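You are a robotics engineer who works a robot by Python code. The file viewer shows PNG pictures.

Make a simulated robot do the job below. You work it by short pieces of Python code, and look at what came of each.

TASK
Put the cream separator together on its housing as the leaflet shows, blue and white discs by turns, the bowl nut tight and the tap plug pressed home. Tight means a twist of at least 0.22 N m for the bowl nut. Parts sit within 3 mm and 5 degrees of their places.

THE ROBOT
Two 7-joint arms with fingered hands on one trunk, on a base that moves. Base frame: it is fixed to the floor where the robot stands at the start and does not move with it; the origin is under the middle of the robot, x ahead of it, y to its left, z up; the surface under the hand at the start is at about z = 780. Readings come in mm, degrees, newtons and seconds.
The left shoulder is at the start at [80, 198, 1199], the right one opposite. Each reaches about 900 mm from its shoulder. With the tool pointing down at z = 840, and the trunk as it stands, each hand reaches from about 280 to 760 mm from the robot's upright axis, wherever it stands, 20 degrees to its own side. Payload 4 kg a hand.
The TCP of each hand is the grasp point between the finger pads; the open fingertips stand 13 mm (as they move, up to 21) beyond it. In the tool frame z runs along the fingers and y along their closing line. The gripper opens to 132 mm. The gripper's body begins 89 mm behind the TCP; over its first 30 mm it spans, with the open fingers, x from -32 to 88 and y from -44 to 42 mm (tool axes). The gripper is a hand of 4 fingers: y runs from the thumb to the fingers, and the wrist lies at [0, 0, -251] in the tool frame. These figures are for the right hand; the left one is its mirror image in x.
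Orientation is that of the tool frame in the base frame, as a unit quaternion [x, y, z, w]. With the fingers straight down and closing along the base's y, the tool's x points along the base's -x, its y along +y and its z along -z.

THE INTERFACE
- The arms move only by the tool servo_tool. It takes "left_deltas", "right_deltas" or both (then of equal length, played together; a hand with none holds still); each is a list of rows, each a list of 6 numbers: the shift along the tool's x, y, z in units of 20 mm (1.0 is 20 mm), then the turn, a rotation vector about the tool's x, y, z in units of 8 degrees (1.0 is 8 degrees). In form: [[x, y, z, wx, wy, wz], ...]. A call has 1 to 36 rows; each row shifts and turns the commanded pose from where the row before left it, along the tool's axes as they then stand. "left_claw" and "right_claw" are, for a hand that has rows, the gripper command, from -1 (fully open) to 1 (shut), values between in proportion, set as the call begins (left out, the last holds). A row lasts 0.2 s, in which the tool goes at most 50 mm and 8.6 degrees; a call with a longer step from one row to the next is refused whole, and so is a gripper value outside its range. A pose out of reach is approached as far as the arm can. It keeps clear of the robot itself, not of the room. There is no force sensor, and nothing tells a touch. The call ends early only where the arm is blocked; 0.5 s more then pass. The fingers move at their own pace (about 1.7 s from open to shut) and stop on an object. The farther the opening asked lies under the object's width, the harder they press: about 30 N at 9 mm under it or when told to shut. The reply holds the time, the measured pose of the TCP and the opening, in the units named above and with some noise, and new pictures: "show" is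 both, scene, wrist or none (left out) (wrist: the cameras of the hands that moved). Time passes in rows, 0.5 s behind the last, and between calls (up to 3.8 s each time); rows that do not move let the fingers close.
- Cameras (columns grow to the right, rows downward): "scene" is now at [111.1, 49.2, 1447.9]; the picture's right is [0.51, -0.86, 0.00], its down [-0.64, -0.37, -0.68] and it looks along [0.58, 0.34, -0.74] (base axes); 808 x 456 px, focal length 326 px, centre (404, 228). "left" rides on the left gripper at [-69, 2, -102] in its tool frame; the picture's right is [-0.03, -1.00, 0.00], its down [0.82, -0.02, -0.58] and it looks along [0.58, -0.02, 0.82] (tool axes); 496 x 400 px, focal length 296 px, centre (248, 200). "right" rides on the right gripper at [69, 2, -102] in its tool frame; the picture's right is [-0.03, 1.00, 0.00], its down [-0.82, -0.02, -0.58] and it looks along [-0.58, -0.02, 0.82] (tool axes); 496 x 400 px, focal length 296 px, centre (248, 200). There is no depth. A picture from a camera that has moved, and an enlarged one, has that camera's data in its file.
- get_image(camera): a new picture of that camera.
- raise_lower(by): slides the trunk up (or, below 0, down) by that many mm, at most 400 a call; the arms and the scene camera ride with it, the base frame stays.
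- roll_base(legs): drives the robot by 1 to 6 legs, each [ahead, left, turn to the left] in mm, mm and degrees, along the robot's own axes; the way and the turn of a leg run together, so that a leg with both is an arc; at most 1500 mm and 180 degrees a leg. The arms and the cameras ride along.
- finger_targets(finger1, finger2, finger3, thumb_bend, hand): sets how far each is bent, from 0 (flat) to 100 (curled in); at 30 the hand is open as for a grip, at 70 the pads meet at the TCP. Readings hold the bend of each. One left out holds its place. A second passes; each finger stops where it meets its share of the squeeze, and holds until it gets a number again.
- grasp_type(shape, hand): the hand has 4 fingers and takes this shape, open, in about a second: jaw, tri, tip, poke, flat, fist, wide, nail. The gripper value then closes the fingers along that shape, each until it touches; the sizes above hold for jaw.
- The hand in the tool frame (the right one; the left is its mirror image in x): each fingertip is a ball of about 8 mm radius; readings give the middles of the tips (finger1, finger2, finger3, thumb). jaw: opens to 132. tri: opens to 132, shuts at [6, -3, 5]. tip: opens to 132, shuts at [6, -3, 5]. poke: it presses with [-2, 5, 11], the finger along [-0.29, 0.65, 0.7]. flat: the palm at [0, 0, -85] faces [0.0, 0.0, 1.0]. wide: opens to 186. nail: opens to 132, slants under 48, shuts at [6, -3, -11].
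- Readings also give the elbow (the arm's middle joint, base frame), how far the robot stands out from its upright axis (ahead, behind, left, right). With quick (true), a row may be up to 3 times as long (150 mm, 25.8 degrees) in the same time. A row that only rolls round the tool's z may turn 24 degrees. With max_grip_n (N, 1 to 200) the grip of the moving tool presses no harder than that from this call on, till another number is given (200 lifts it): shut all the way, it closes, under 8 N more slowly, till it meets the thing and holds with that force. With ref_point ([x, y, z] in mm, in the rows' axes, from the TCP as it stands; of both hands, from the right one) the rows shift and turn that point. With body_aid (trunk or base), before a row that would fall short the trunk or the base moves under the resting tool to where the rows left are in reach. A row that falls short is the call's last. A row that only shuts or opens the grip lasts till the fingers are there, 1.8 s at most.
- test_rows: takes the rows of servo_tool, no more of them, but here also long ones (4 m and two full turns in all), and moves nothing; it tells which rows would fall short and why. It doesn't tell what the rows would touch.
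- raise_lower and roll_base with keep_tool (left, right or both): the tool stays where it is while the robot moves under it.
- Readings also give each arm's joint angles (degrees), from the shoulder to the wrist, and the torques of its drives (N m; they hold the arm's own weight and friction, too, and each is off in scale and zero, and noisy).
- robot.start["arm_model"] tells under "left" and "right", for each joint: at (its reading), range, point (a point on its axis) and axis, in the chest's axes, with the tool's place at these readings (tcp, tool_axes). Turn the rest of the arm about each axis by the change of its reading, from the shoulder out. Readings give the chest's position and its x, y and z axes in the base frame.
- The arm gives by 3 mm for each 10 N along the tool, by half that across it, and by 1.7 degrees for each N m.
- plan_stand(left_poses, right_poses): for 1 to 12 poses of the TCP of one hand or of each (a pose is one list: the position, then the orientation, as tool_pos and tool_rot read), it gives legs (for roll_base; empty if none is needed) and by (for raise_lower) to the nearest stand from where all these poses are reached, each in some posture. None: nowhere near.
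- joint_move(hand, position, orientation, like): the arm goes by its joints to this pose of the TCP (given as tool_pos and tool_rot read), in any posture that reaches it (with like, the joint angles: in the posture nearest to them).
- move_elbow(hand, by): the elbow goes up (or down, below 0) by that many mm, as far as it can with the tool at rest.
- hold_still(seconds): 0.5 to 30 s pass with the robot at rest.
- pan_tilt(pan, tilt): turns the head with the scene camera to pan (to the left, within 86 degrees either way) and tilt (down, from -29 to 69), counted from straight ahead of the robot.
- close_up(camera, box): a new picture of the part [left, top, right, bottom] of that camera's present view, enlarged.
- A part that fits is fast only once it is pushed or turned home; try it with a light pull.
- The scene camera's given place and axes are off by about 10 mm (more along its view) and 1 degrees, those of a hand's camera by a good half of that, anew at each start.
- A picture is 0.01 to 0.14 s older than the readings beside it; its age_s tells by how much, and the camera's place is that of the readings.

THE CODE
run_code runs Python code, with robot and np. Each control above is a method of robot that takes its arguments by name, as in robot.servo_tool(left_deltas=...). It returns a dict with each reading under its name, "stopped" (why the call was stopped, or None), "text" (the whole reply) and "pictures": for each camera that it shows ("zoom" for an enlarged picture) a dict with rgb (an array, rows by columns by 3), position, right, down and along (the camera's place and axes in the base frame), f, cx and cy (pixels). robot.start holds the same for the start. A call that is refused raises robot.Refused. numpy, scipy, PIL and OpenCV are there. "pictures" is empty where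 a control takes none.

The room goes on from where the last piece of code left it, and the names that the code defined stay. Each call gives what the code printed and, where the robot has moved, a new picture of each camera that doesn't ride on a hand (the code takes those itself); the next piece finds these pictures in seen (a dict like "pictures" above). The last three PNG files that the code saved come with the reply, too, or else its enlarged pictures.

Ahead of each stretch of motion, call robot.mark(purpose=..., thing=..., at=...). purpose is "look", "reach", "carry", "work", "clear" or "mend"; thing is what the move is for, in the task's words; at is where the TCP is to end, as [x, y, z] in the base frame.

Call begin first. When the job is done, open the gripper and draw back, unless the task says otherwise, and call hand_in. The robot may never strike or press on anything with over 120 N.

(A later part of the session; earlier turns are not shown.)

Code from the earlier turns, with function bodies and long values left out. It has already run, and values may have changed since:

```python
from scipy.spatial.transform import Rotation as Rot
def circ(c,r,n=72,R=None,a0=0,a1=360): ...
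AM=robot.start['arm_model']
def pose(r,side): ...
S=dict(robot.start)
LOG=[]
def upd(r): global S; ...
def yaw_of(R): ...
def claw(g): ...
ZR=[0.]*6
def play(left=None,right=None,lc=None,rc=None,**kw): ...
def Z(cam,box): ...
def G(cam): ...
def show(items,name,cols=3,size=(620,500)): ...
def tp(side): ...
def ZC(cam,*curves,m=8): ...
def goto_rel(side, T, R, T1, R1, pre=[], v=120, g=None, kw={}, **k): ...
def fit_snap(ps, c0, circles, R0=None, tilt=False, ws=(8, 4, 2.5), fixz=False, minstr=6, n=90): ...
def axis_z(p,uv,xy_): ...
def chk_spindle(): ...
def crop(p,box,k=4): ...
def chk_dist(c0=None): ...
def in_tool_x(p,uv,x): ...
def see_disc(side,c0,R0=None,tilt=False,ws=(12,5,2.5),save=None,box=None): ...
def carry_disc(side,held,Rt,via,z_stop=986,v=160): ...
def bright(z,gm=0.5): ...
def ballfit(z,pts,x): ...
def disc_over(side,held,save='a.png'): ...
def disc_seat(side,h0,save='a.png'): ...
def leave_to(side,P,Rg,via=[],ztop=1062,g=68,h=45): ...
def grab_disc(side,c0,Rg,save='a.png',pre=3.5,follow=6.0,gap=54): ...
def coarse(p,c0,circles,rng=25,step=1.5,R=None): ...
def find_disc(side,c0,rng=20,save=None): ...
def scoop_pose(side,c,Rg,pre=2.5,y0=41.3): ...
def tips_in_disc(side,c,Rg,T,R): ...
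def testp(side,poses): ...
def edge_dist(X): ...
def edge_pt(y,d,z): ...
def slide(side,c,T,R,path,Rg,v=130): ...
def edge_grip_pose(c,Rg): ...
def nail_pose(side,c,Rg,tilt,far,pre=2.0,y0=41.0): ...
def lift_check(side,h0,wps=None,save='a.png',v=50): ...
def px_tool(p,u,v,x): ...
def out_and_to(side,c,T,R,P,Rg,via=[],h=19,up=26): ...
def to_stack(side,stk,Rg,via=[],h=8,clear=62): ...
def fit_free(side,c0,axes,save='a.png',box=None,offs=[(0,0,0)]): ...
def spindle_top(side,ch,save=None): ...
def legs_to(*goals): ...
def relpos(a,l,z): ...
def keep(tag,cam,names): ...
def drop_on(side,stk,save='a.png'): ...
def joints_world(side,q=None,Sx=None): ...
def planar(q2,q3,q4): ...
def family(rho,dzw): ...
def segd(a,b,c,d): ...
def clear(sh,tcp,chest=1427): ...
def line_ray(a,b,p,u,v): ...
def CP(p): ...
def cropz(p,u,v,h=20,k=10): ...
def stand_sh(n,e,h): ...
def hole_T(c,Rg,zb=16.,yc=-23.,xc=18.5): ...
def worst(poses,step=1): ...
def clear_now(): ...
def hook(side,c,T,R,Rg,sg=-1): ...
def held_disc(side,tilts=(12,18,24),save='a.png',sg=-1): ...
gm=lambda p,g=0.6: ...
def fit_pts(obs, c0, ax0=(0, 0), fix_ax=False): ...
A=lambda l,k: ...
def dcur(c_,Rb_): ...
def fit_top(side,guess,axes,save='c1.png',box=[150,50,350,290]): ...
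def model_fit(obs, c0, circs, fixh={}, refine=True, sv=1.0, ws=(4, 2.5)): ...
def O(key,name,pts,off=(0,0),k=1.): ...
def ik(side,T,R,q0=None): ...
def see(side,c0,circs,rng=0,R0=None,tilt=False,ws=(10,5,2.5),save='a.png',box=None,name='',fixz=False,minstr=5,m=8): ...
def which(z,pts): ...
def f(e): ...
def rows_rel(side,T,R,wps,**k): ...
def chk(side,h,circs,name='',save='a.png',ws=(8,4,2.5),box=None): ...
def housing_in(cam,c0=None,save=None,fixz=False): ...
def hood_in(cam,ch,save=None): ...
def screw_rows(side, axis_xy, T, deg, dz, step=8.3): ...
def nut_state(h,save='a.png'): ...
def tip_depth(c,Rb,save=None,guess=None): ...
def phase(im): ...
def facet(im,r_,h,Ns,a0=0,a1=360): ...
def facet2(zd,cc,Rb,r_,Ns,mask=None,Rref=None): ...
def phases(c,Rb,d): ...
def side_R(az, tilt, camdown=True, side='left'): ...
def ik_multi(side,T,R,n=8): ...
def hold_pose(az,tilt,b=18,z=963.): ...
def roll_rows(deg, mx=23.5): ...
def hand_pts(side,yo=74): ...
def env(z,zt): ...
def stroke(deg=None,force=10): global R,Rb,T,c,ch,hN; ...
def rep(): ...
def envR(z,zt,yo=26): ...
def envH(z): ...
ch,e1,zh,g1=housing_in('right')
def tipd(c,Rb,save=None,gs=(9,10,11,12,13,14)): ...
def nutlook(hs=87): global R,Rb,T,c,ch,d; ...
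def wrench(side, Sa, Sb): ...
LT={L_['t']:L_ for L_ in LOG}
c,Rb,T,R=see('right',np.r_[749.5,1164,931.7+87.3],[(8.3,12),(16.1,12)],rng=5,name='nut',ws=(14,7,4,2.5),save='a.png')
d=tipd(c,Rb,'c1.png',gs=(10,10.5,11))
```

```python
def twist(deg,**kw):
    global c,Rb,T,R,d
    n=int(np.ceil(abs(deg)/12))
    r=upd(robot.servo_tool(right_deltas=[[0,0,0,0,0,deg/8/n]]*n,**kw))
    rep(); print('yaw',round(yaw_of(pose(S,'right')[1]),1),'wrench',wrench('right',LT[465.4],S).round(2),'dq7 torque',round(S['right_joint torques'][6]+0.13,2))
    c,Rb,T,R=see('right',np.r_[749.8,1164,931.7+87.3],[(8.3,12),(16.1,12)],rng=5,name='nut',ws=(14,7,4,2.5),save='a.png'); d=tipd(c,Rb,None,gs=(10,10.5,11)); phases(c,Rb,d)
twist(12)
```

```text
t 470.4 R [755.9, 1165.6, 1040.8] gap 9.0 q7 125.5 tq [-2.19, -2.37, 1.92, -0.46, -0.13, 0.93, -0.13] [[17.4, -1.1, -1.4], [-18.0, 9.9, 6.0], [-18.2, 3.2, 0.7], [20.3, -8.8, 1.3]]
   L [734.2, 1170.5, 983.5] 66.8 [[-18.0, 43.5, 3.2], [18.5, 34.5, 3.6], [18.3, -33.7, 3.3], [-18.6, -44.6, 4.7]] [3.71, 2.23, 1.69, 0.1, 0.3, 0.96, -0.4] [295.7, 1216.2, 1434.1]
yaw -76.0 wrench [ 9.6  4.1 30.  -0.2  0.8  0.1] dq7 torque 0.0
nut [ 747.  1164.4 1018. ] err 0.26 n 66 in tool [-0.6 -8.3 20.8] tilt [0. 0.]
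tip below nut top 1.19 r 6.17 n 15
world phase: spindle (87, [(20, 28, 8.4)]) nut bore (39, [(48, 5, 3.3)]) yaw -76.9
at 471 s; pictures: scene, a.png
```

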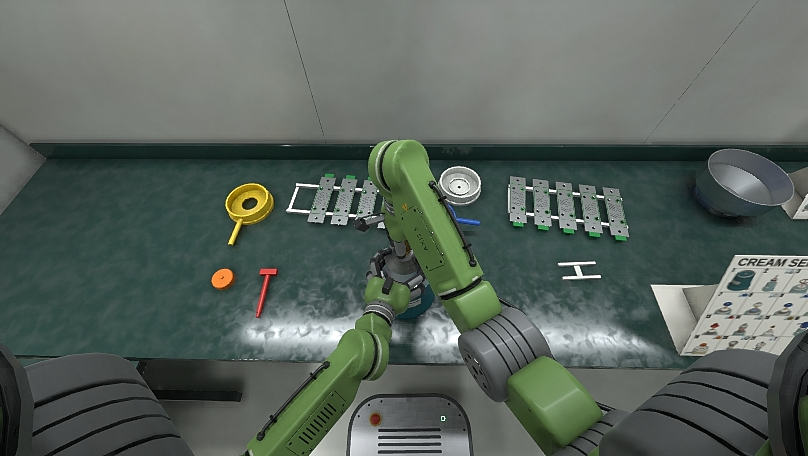

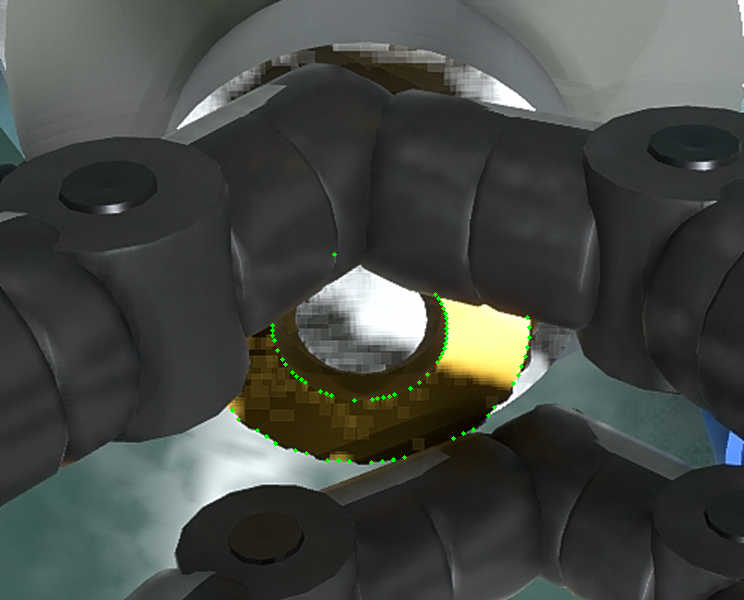

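```python
robot.mark(purpose='mend',thing='bowl nut (take it again lower down)',at=[749.,1164.,1031.])
r=play(right=[ZR,ZR]+roll_rows(-60),rc=claw(33))
rep(); nutlook(87.3); Sfree=dict(S)
zd=ZC('right',circ(c+[0,0,12],19),circ(c+[0,0,-2],26),m=3)
ch2,_,e,g=fit_snap(zd,np.r_[c[:2],c[2]-2.3],[(23.5,0)],ws=(10,5,2.5),minstr=4); print('hood top',ch2.round(2),e,'rel nut top',(ch2-c-[0,0,12]).round(2))
show([(zd,[g[0][1]],[circ(c+[0,0,-2],16.8,120)])],'b.png',size=(992,800))
```

```text
t 473.2 R [752.0, 1163.1, 1030.2] gap 33.5 q7 72.6 tq [-2.87, 13.22, 17.19, 7.17, -0.09, 0.29, -0.13] [[18.3, 25.1, 5.2], [-17.9, 24.4, 4.8], [-17.7, -25.2, 4.4], [19.0, -24.6, 5.6]]
   L [737.2, 1169.0, 983.9] 68.5 [[-18.3, 46.2, 3.1], [17.2, 34.7, 5.4], [18.2, -35.4, 5.2], [-18.8, -47.2, 5.3]] [2.81, -0.8, 0.3, -1.15, 0.6, 1.26, -0.22] [297.4, 1216.7, 1433.6]
nut [ 750.2 1164.  1019.5] err 0.19 n 172 in tool [2.  0.1 9. ] tilt [0. 0.]
housing [ 749.4 1164.2  932.5] TCP over housing [ 2.6 -0.9 96.1]
tip below nut top 1.73 r 6.26 n 90
world phase: spindle (500, [(20, 32, -1.9)]) nut bore (500, [(48, 5, 1.0)]) yaw -16.7
hood top [ 750.8 1163.5 1017.6] 0.14677174114799846 rel nut top [  0.6  -0.5 -13.9]
at 473 s; pictures: scene, a.png, c1.png, b.png
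```

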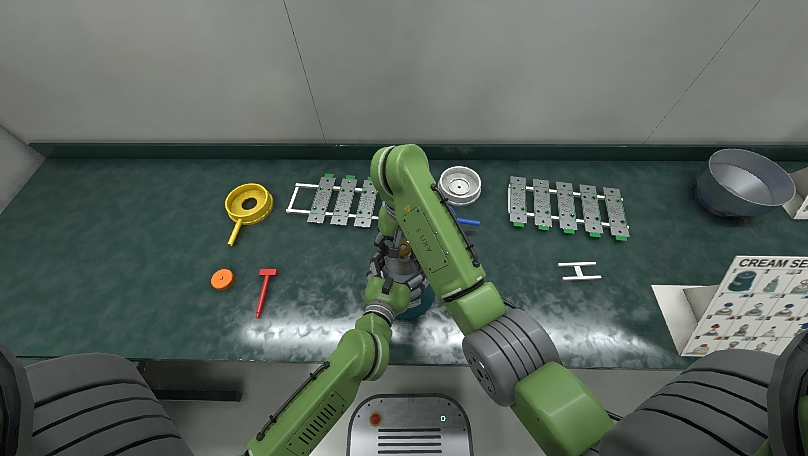

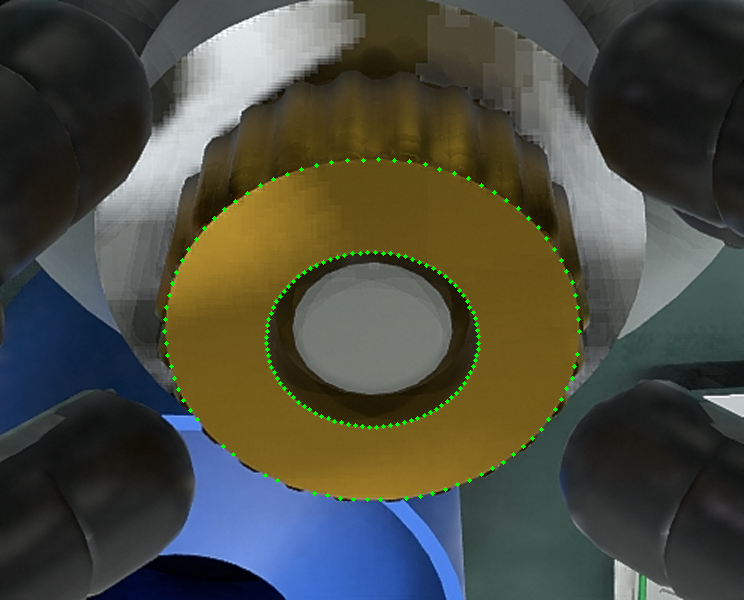

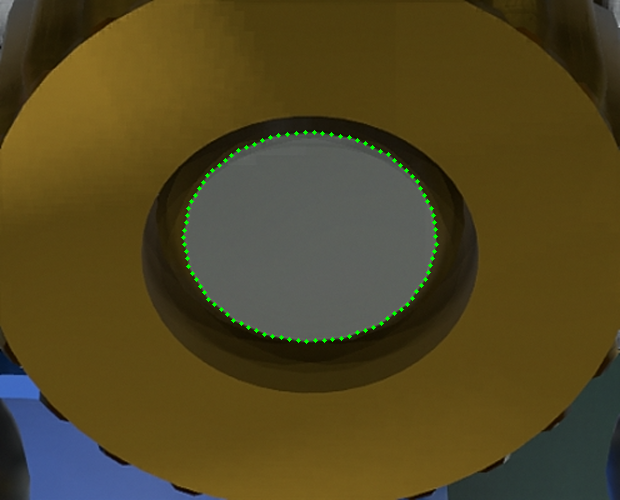

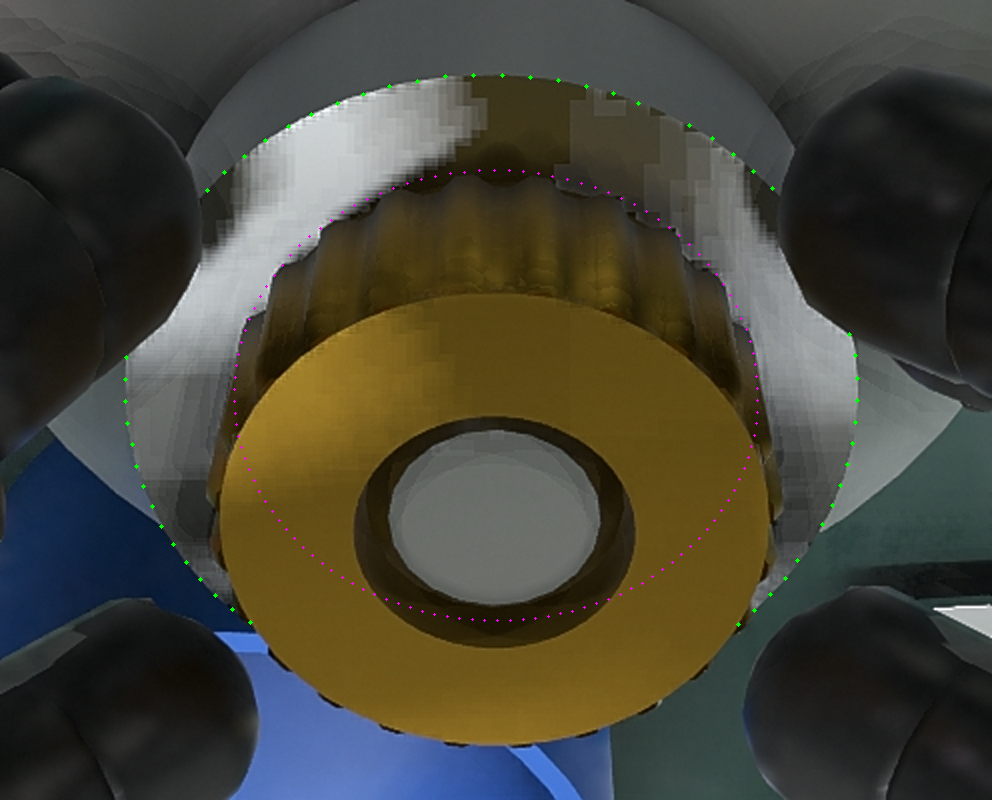

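```python
r=play(right=[[1.0/20,0,-1.8/20,0,0,0],[0.9/20,0,-1.2/20,0,0,0]])
robot.mark(purpose='work',thing='bowl nut (tighten)',at=[749.,1164.,1031.])
r=upd(robot.servo_tool(right_deltas=[ZR,[0,0,1.5/20,0,0,0],[0,0,1.5/20,0,0,0],[0,0,0,0,0,6/8],[0,0,0,0,0,6/8]],right_claw=claw(8),max_grip_n=12))
def look2():
    global c,Rb,T,R,d
    rep(); print('yaw',round(yaw_of(pose(S,'right')[1]),1),'wrench',wrench('right',Sfree,S).round(2),'dq7 torque',round(S['right_joint torques'][6]+0.13,2))
    c,Rb,T,R=see('right',np.r_[749.8,1164,931.7+87.3],[(8.3,12),(16.1,12)],rng=5,name='nut',ws=(14,7,4,2.5),save='a.png'); d=tipd(c,Rb,None,gs=(10,10.5,11)); phases(c,Rb,d)
look2()
```

```text
t 476.2 R [751.0, 1167.9, 1040.9] gap 8.5 q7 84.0 tq [1.84, -2.23, 3.23, -1.41, -1.06, -0.31, -0.21] [[18.1, 6.2, 2.3], [-19.1, 4.9, -0.1], [-17.2, -5.3, 1.9], [20.1, -5.7, 1.5]]
   L [737.5, 1169.9, 984.2] 66.9 [[-17.7, 46.4, 4.9], [18.3, 33.6, 5.8], [18.6, -34.0, 4.7], [-18.7, -46.5, 4.1]] [2.98, -2.35, -0.29, -1.11, 0.64, 1.33, -0.25] [293.8, 1217.0, 1433.4]
yaw -29.0 wrench [ 3.3 12.6 30.1 -1.9  0.9 -0.1] dq7 torque -0.08
nut [ 750.3 1164.1 1018.5] err 0.17 n 81 in tool [-2.1 -4.7 21.6] tilt [0. 0.]
tip below nut top 1.26 r 6.27 n 31
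world phase: spindle (112, [(20, 18, -8.9)]) nut bore (24, [(48, 23, -3.6)]) yaw -29.0
at 477 s; pictures: scene, a.png
```

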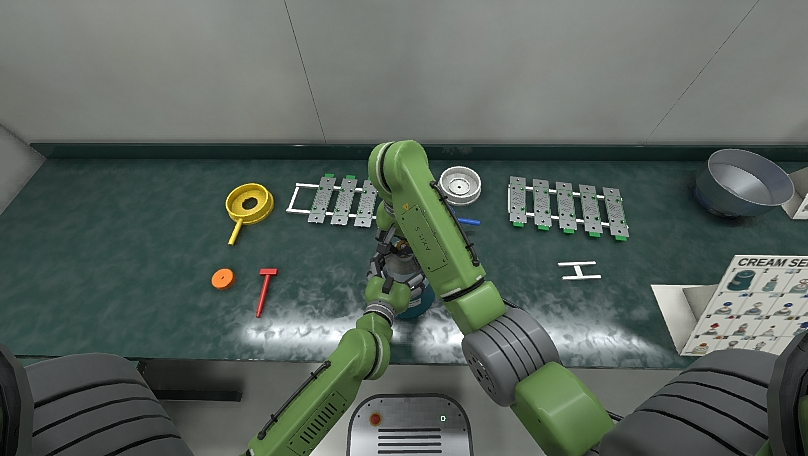

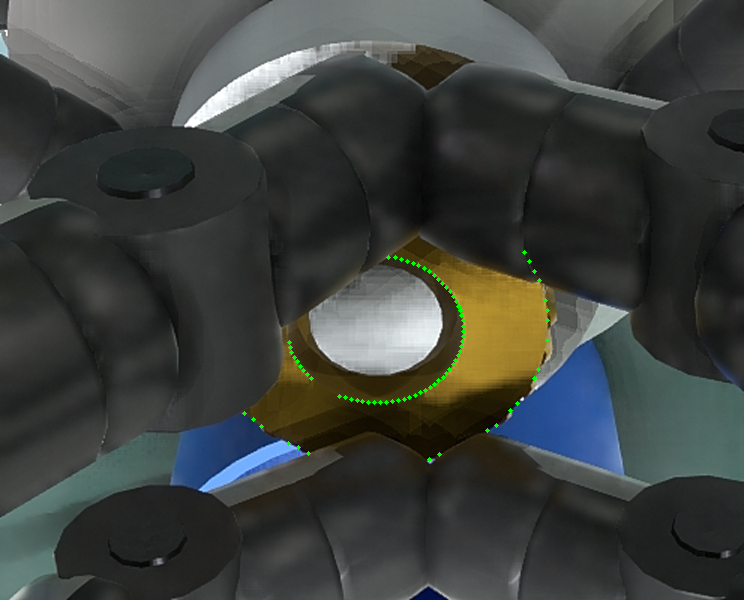

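```python
robot.mark(purpose='mend',thing='bowl nut (take it again, clear of the hood)',at=[749.,1164.,1034.])
r=play(right=[[0,0,-2.0/20,0,0,0],[0,0,-2.0/20,0,0,0],ZR],rc=claw(30))
rep(); nutlook(87.3); Sfree=dict(S)
```

```text
t 477.9 R [748.9, 1163.3, 1033.9] gap 30.8 q7 83.8 tq [-1.27, 12.86, 18.05, 7.88, -0.01, 0.23, -0.19] [[18.5, 23.6, 5.0], [-18.3, 23.1, 5.9], [-18.3, -22.9, 4.9], [19.0, -23.6, 5.1]]
   L [736.3, 1168.2, 983.8] 68.6 [[-17.7, 46.4, 4.9], [18.3, 34.7, 5.0], [18.2, -35.5, 5.3], [-19.2, -47.1, 5.1]] [2.37, -1.17, 0.52, -0.57, 0.64, 1.1, -0.32] [297.3, 1214.5, 1432.4]
nut [ 748.7 1163.9 1020. ] err 0.21 n 174 in tool [-0.6 -0.1 13.1] tilt [0. 0.]
housing [ 748.  1164.2  932.8] TCP over housing [  0.1   0.1 100.3]
tip below nut top 1.77 r 6.27 n 90
world phase: spindle (500, [(20, 31, -3.0)]) nut bore (500, [(48, 8, 0.4)]) yaw -28.9
at 478 s; pictures: scene, a.png, c1.png
```

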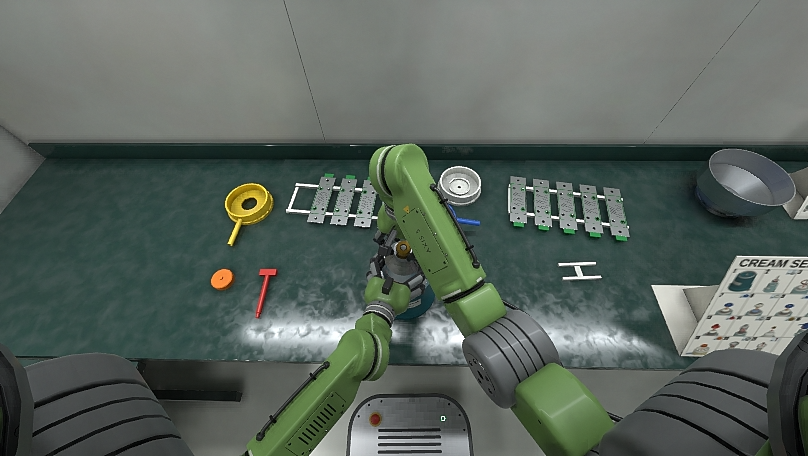

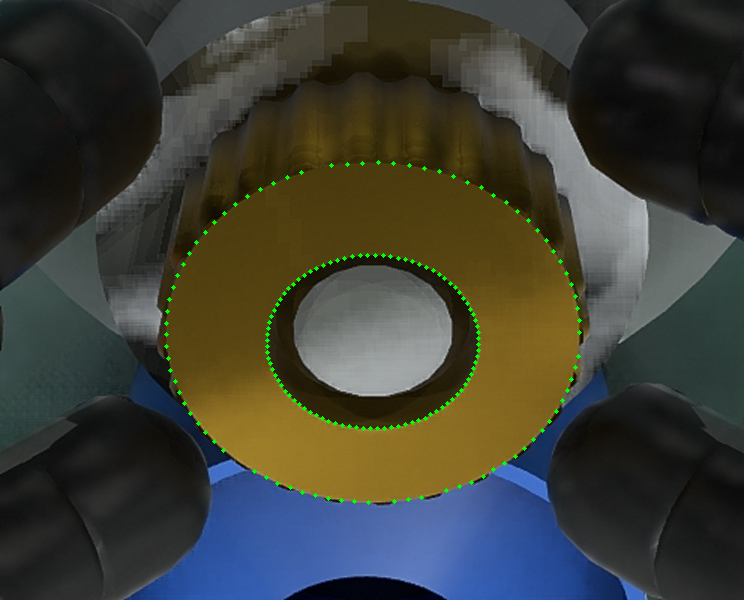

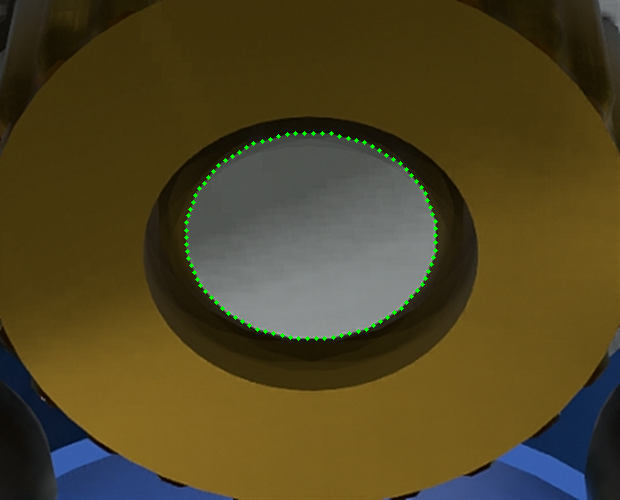

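```python
robot.mark(purpose='work',thing='bowl nut (tighten)',at=[749.,1164.,1034.])
r=upd(robot.servo_tool(right_deltas=[[-0.4/20,0,-0.4/20,0,0,0],ZR],right_claw=claw(13),max_grip_n=12))
look2()
```

```text
t 479.4 R [750.3, 1164.4, 1041.7] gap 13.4 q7 82.4 tq [-2.5, 3.9, 7.44, 2.21, 0.01, 0.71, 0.03] [[18.2, 12.2, 4.4], [-18.5, 6.3, 2.7], [-18.2, -10.3, 3.7], [19.2, -12.2, 3.2]]
   L [735.0, 1169.2, 983.7] 68.1 [[-17.9, 45.6, 5.3], [17.7, 33.6, 5.3], [18.2, -35.5, 5.3], [-19.2, -47.1, 5.1]] [2.65, -0.3, 0.5, -0.6, 1.08, 1.37, 0.33] [294.4, 1215.7, 1433.4]
yaw -28.1 wrench [ 3.  -2.  20.2  0.6  0.3  0.2] dq7 torque 0.16
nut [ 747.4 1164.8 1020.2] err 0.15 n 125 in tool [ 1.3 -0.7 19.5] tilt [0. 0.]
tip below nut top 1.75 r 6.27 n 90
world phase: spindle (500, [(20, 30, -5.7)]) nut bore (487, [(48, 6, 3.4)]) yaw -28.2
at 479 s; pictures: scene, a.png
```

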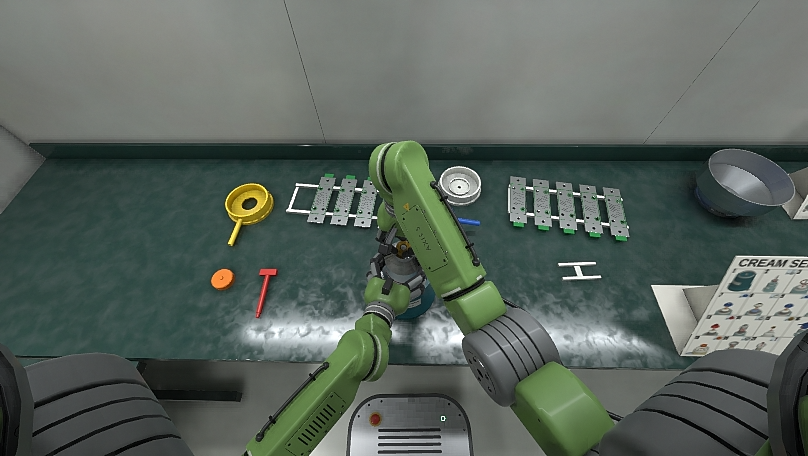

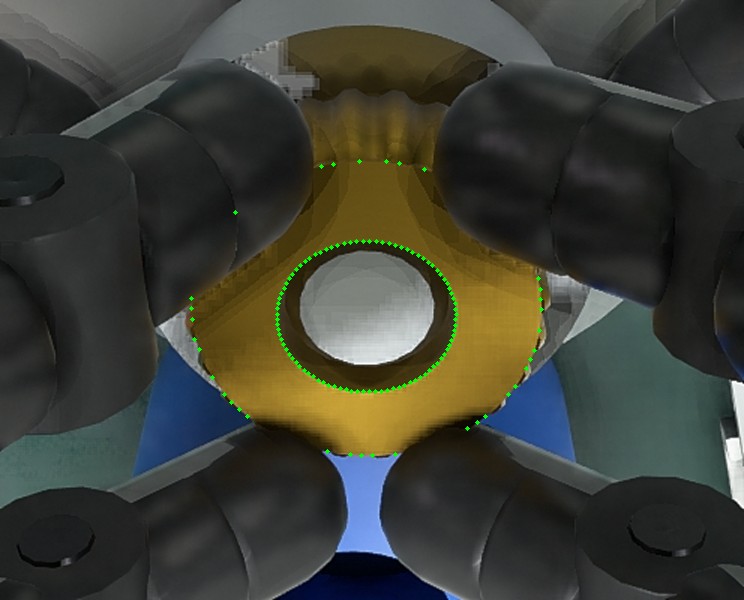

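```python
ycmd=-28.9
def twist(deg,dz=0.):
    global ycmd
    n=int(np.ceil(abs(deg)/8)); r=upd(robot.servo_tool(right_deltas=[[0,0,dz/20/n,0,0,deg/8/n]]*n)); ycmd-=deg
    look2(); ys=[yaw_of(tp('right')[1]) for _ in range(3)]; print('lag',np.round(np.array(ys)-ycmd,2),'reading',round(yaw_of(pose(S,'right')[1])-ycmd,2))
twist(6)
```

```text
t 480.2 R [749.8, 1164.2, 1041.4] gap 13.3 q7 87.9 tq [-3.49, 6.47, 9.87, 2.87, 0.38, 0.6, -0.17] [[19.0, 12.8, 4.4], [-17.3, 11.4, 4.8], [-18.1, -12.4, 4.8], [19.0, -13.4, 3.6]]
   L [734.9, 1169.1, 983.9] 67.3 [[-18.0, 43.3, 3.6], [17.7, 33.6, 5.3], [17.8, -35.4, 4.0], [-19.2, -47.1, 5.1]] [2.92, 0.36, 0.52, -1.29, 1.21, 1.31, 0.29] [293.8, 1215.3, 1432.2]
yaw -34.5 wrench [-0.3 -5.2 16.8  0.9 -0.2  0. ] dq7 torque -0.04
nut [ 749.  1163.2 1017.3] err 0.15 n 130 in tool [ 0.3 -0.3 20.9] tilt [0. 0.]
tip below nut top 0.18 r 6.39 n 21
world phase: spindle (74, [(20, 37, 2.4)]) nut bore (63, [(48, 8, 1.6)]) yaw -34.1
lag [0.8 0.8 0.8] reading 0.35
at 481 s; pictures: scene, a.png
```

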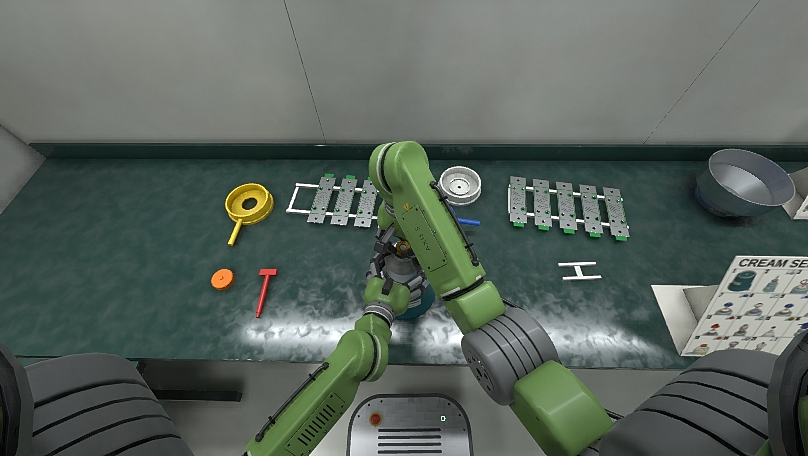

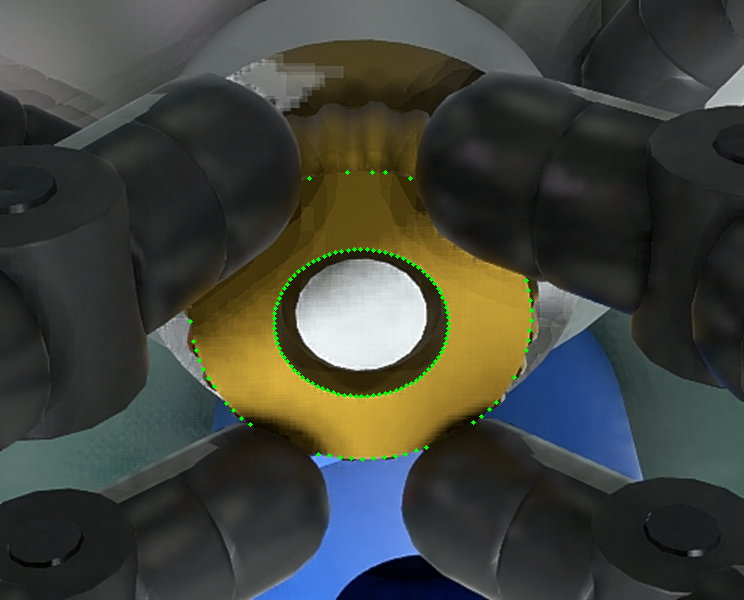

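```python
ims=[]
for i in range(4):
    if i: upd(robot.hold_still(seconds=0.5))
    zd=Z('right',[190,120,310,230]); ims.append((zd,[],[]))
    print(S['t'],S['right_tool_pos'],[t_[1:] for t_ in S['right_fingertips']],S['right_joint torques'],'| L',S['left_tool_pos'],[t_[1] for t_ in S['left_fingertips']],S['left_joint torques'][4:], zd.get('age_s'))
    c,Rb,T,R=see('right',np.r_[749.,1164,931.7+87.3],[(8.3,12),(16.1,12)],rng=5,name='nut',ws=(14,7,4,2.5),save=None); d=tipd(c,Rb,None,gs=(10,10.5,11)); phases(c,Rb,d)
show(ims,'a.png',cols=2,size=(620,500))
```

```text
480.2 [749.8, 1164.2, 1041.4] [[12.8, 4.4], [11.4, 4.8], [-12.4, 4.8], [-13.4, 3.6]] [-3.49, 6.47, 9.87, 2.87, 0.38, 0.6, -0.17] | L [734.9, 1169.1, 983.9] [43.3, 33.6, -35.4, -47.1] [1.21, 1.31, 0.29] 0.126
nut [ 748.9 1164.8 1018.9] err 0.19 n 132 in tool [ 1.7  0.1 16.9] tilt [0. 0.]
tip below nut top 1.68 r 6.28 n 90
world phase: spindle (500, [(20, 30, -7.3)]) nut bore (495, [(48, 7, 3.1)]) yaw -34.1
481.6 [751.9, 1163.1, 1035.3] [[16.0, 4.8], [13.7, 5.2], [-12.6, 5.4], [-15.3, 5.0]] [-4.08, 9.0, 13.15, 5.69, 0.44, 1.13, 0.08] | L [733.9, 1169.6, 983.6] [43.3, 36.2, -38.0, -46.4] [0.33, 0.77, -0.07] 0.104
nut [ 749.3 1165.3 1018.7] err 0.19 n 156 in tool [ 1.3 -0.1 16.1] tilt [0. 0.]
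tip below nut top 1.69 r 6.27 n 90
world phase: spindle (500, [(20, 30, -8.7)]) nut bore (499, [(48, 6, 1.8)]) yaw -34.3
482.1 [749.7, 1163.4, 1035.9] [[14.7, 4.5], [13.8, 5.0], [-14.6, 5.0], [-13.5, 5.1]] [-3.97, 9.59, 14.64, 5.75, 0.32, 0.74, -0.14] | L [734.7, 1170.5, 984.9] [43.3, 35.6, -34.8, -46.4] [0.54, 0.99, -0.06] 0.116
nut [ 748.6 1164.2 1018.9] err 0.21 n 170 in tool [ 0.5  0.3 15.2] tilt [0. 0.]
tip below nut top 1.70 r 6.26 n 90
world phase: spindle (500, [(20, 30, -8.6)]) nut bore (500, [(48, 7, 1.7)]) yaw -34.6
482.6 [750.4, 1163.7, 1035.1] [[14.7, 4.5], [14.6, 4.7], [-14.6, 5.0], [-13.5, 5.1]] [-2.3, 11.2, 15.18, 6.42, 0.01, 0.52, -0.04] | L [736.8, 1169.2, 983.5] [44.9, 36.3, -36.5, -46.3] [0.59, 0.95, 0.0] 0.124
nut [ 750.2 1164.6 1018.9] err 0.22 n 174 in tool [ 0.   0.2 14.1] tilt [0. 0.]
tip below nut top 1.27 r 6.27 n 90
world phase: spindle (500, [(20, 29, -5.3)]) nut bore (376, [(48, 2, -2.5)]) yaw -34.8
at 483 s; pictures: scene, a.png
```

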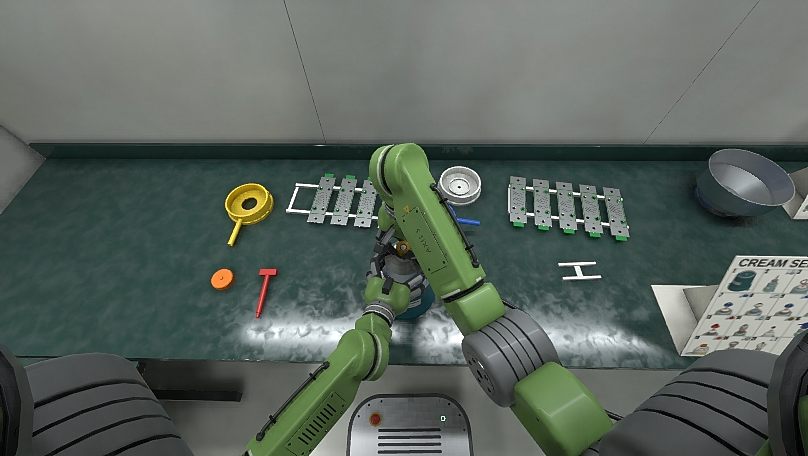

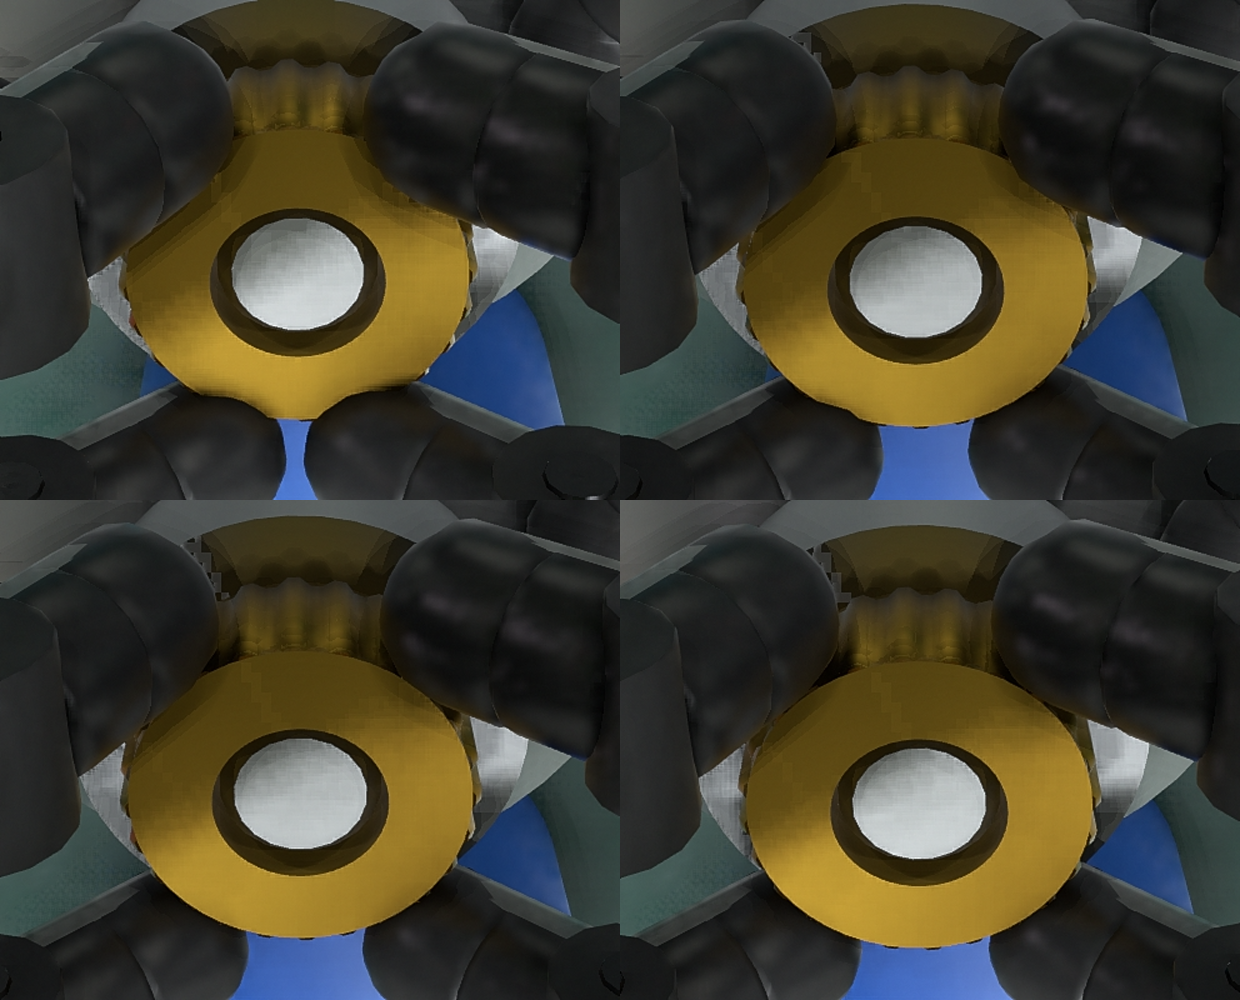

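```python
robot.mark(purpose='work',thing='bowl nut (tighten)',at=[749.,1164.,1034.])
twist(10,dz=1.0)
```

```text
t 483.8 R [749.9, 1163.2, 1033.6] gap 12.3 q7 97.2 tq [-1.37, 12.19, 16.64, 7.09, 0.05, 0.46, -0.03] [[18.0, 13.7, 5.3], [-17.7, 13.8, 5.0], [-18.0, -12.4, 5.1], [18.8, -13.5, 5.1]]
   L [736.9, 1168.6, 984.7] 67.4 [[-17.4, 44.9, 4.4], [17.8, 34.1, 5.2], [18.1, -35.8, 4.5], [-18.6, -45.6, 4.5]] [2.5, -0.65, 0.21, -1.99, 0.93, 1.35, -0.07] [296.8, 1214.7, 1433.8]
yaw -44.4 wrench [-0.6 -0.9  2.4  0.1 -0.3  0.2] dq7 torque 0.1
nut [ 748.9 1164.2 1019.1] err 0.30 n 175 in tool [-0.   0.2 13.2] tilt [0. 0.]
tip below nut top 1.75 r 6.27 n 90
world phase: spindle (500, [(20, 30, -5.5)]) nut bore (500, [(48, 7, -2.0)]) yaw -44.5
lag [0.4 0.4 0.4] reading 0.49
at 484 s; pictures: scene, a.png
```

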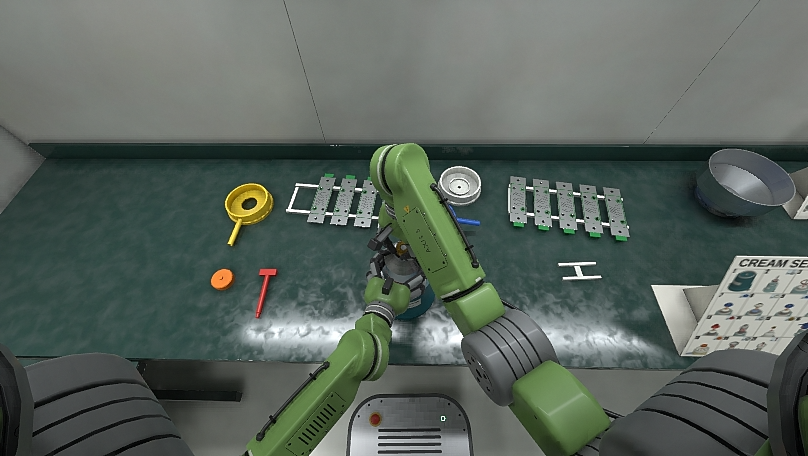

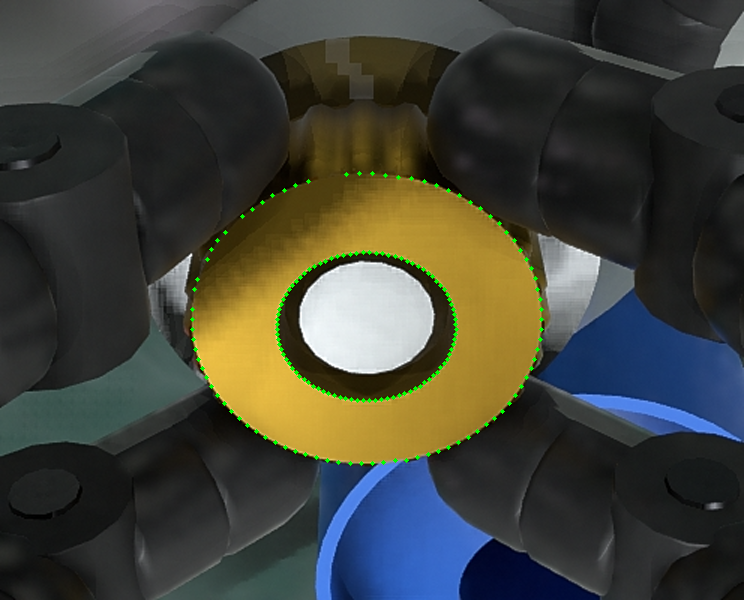

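```python
r=upd(robot.servo_tool(right_deltas=[ZR,ZR,[0,0,0,0,0,4/8],[0,0,0,0,0,4/8]],right_claw=claw(9),max_grip_n=30)); ycmd-=8
look2(); print('lag',round(yaw_of(tp('right')[1])-ycmd,2),'reading',round(yaw_of(pose(S,'right')[1])-ycmd,2))
```

```text
t 485.1 R [752.2, 1164.0, 1038.3] gap 10.7 q7 103.5 tq [-4.44, 5.28, 7.56, 2.42, 0.34, 0.78, 0.23] [[18.1, 13.2, 4.0], [-17.9, 7.9, 3.1], [-18.2, -7.1, 4.3], [20.3, -10.5, 3.4]]
   L [732.8, 1171.0, 982.1] 67.1 [[-18.0, 43.5, 2.8], [18.2, 35.4, 5.6], [17.2, -36.5, 4.2], [-18.6, -45.6, 4.5]] [3.61, 4.21, 2.68, 0.57, 0.53, 0.95, 0.12] [293.9, 1216.0, 1433.0]
yaw -51.9 wrench [ 0.2 -8.  21.3  1.3  0.3  0.5] dq7 torque 0.36
nut [ 749.9 1163.5 1020.6] err 0.20 n 132 in tool [ 1.4 -0.6 17. ] tilt [0. 0.]
tip below nut top 1.64 r 6.28 n 90
world phase: spindle (500, [(20, 30, 6.9)]) nut bore (500, [(48, 6, 1.2)]) yaw -52.1
lag 0.83 reading 0.95
at 485 s; pictures: scene, a.png
```

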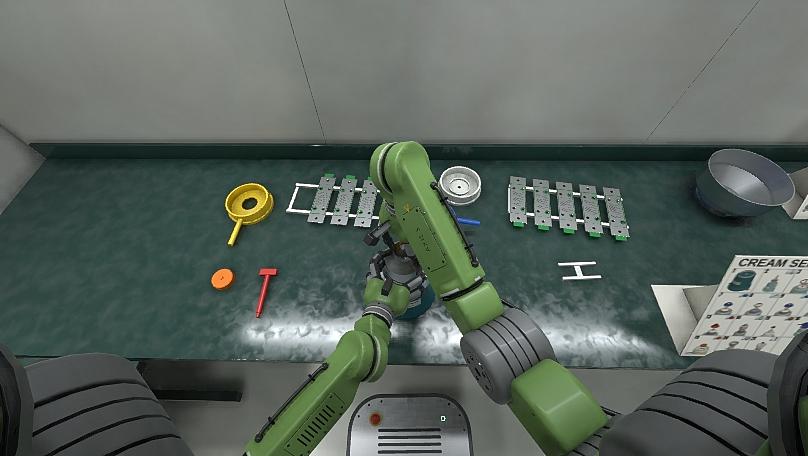

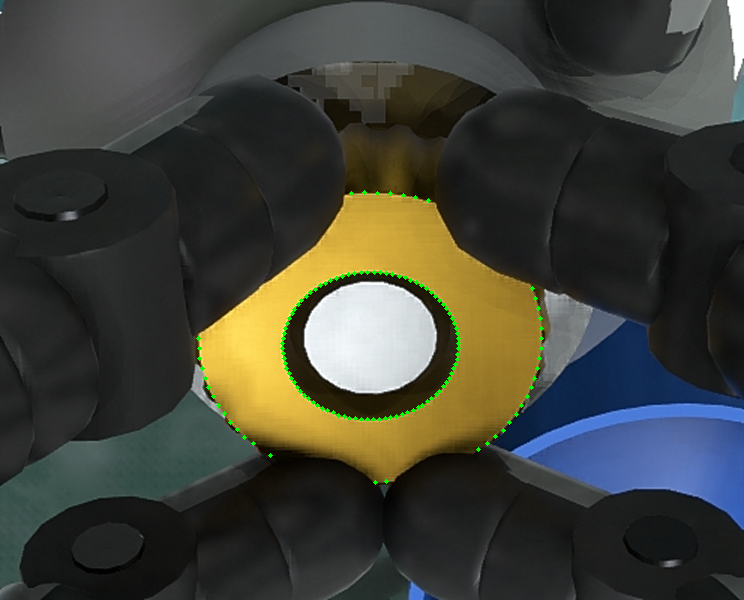

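```python
twist(5)
```

```text
t 485.8 R [750.8, 1164.9, 1041.3] gap 8.7 q7 108.0 tq [-1.85, 1.86, 5.28, 1.15, 0.07, 0.37, -0.14] [[18.6, 6.6, 2.8], [-18.4, 9.0, 3.6], [-18.5, -4.2, 0.2], [19.0, -7.2, 2.8]]
   L [733.8, 1170.5, 984.4] 66.1 [[-17.8, 43.5, 4.1], [17.8, 34.5, 5.5], [17.5, -32.8, 4.0], [-19.2, -44.5, 5.3]] [3.04, 0.9, 1.31, -0.95, 0.43, 1.07, -0.45] [293.0, 1215.7, 1432.4]
yaw -57.6 wrench [ 1.7 -0.7 26.2  0.1  0.5  0.1] dq7 torque -0.01
nut [ 749.1 1163.6 1018.6] err 0.16 n 94 in tool [-0.8 -3.3 22.2] tilt [0. 0.]
tip below nut top 1.72 r 6.28 n 85
world phase: spindle (473, [(20, 29, 8.2)]) nut bore (385, [(48, 6, 2.5)]) yaw -57.6
lag [0.3 0.3 0.3] reading 0.26
at 486 s; pictures: scene, a.png
```

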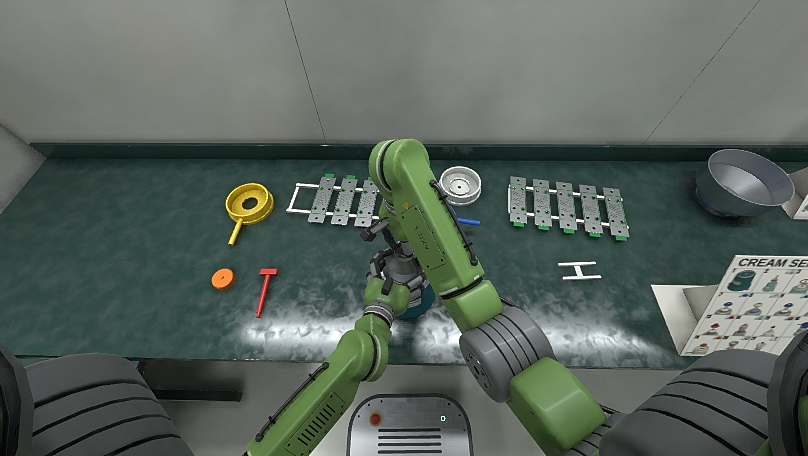

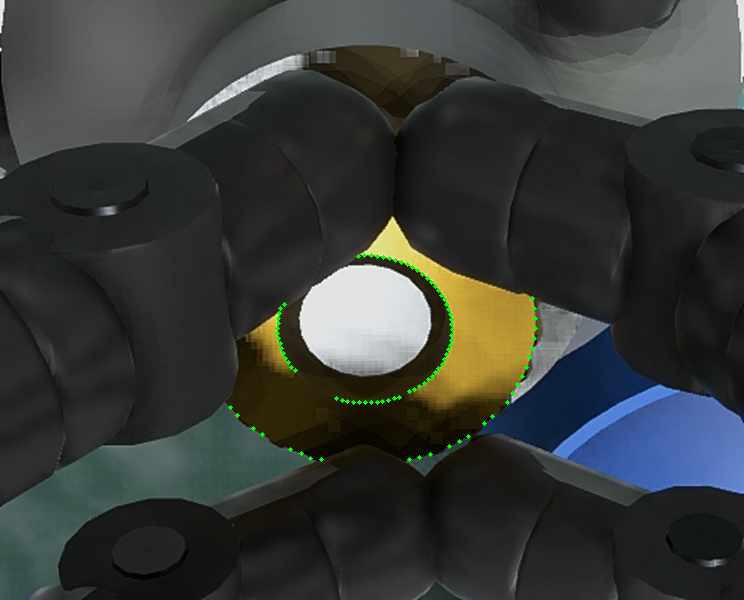

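```python
robot.mark(purpose='reach',thing='bowl nut (square pinch for the last tightening)',at=[757.,1150.,1033.])
r=play(right=[ZR,ZR,ZR]+[[-18/20*k,0,0,0,0,0] for k in (0.2,0.35,0.3,0.15)],rc=claw(44))
rep(); nutlook(87.3); Sfree=dict(S); ycmd=yaw_of(R); print(ycmd, S['right_bend'])
show([(G('left'),[],[]),(G('right'),[],[])],'b.png',cols=2,size=(744,600))
```

```text
t 488.4 R [759.2, 1147.9, 1034.5] gap 44.3 q7 106.7 tq [-2.64, 12.3, 18.08, 8.19, 0.0, 0.26, -0.05] [[18.2, 30.0, 5.3], [-17.8, 29.7, 4.3], [-18.1, -29.4, 5.6], [19.5, -31.0, 5.3]]
   L [736.6, 1168.5, 984.8] 68.2 [[-17.8, 45.7, 4.8], [18.4, 35.3, 6.7], [18.1, -34.7, 5.1], [-18.8, -47.2, 4.7]] [2.61, -1.23, 0.09, -1.22, 0.73, 1.33, -0.15] [296.7, 1214.5, 1433.2]
nut [ 750.7 1163.4 1017.7] err 0.24 n 164 in tool [18.1  0.3 13.2] tilt [0. 0.]
housing [ 749.6 1163.8  930.3] TCP over housing [ 10.5 -15.8 100.7]
tip below nut top 1.67 r 6.28 n 90
world phase: spindle (500, [(20, 32, -4.1)]) nut bore (500, [(48, 6, 1.2)]) yaw -57.6
-57.63024167465117 [57.0, 57.0, 57.0, 56.0]
at 489 s; pictures: scene, a.png, c1.png, b.png
```

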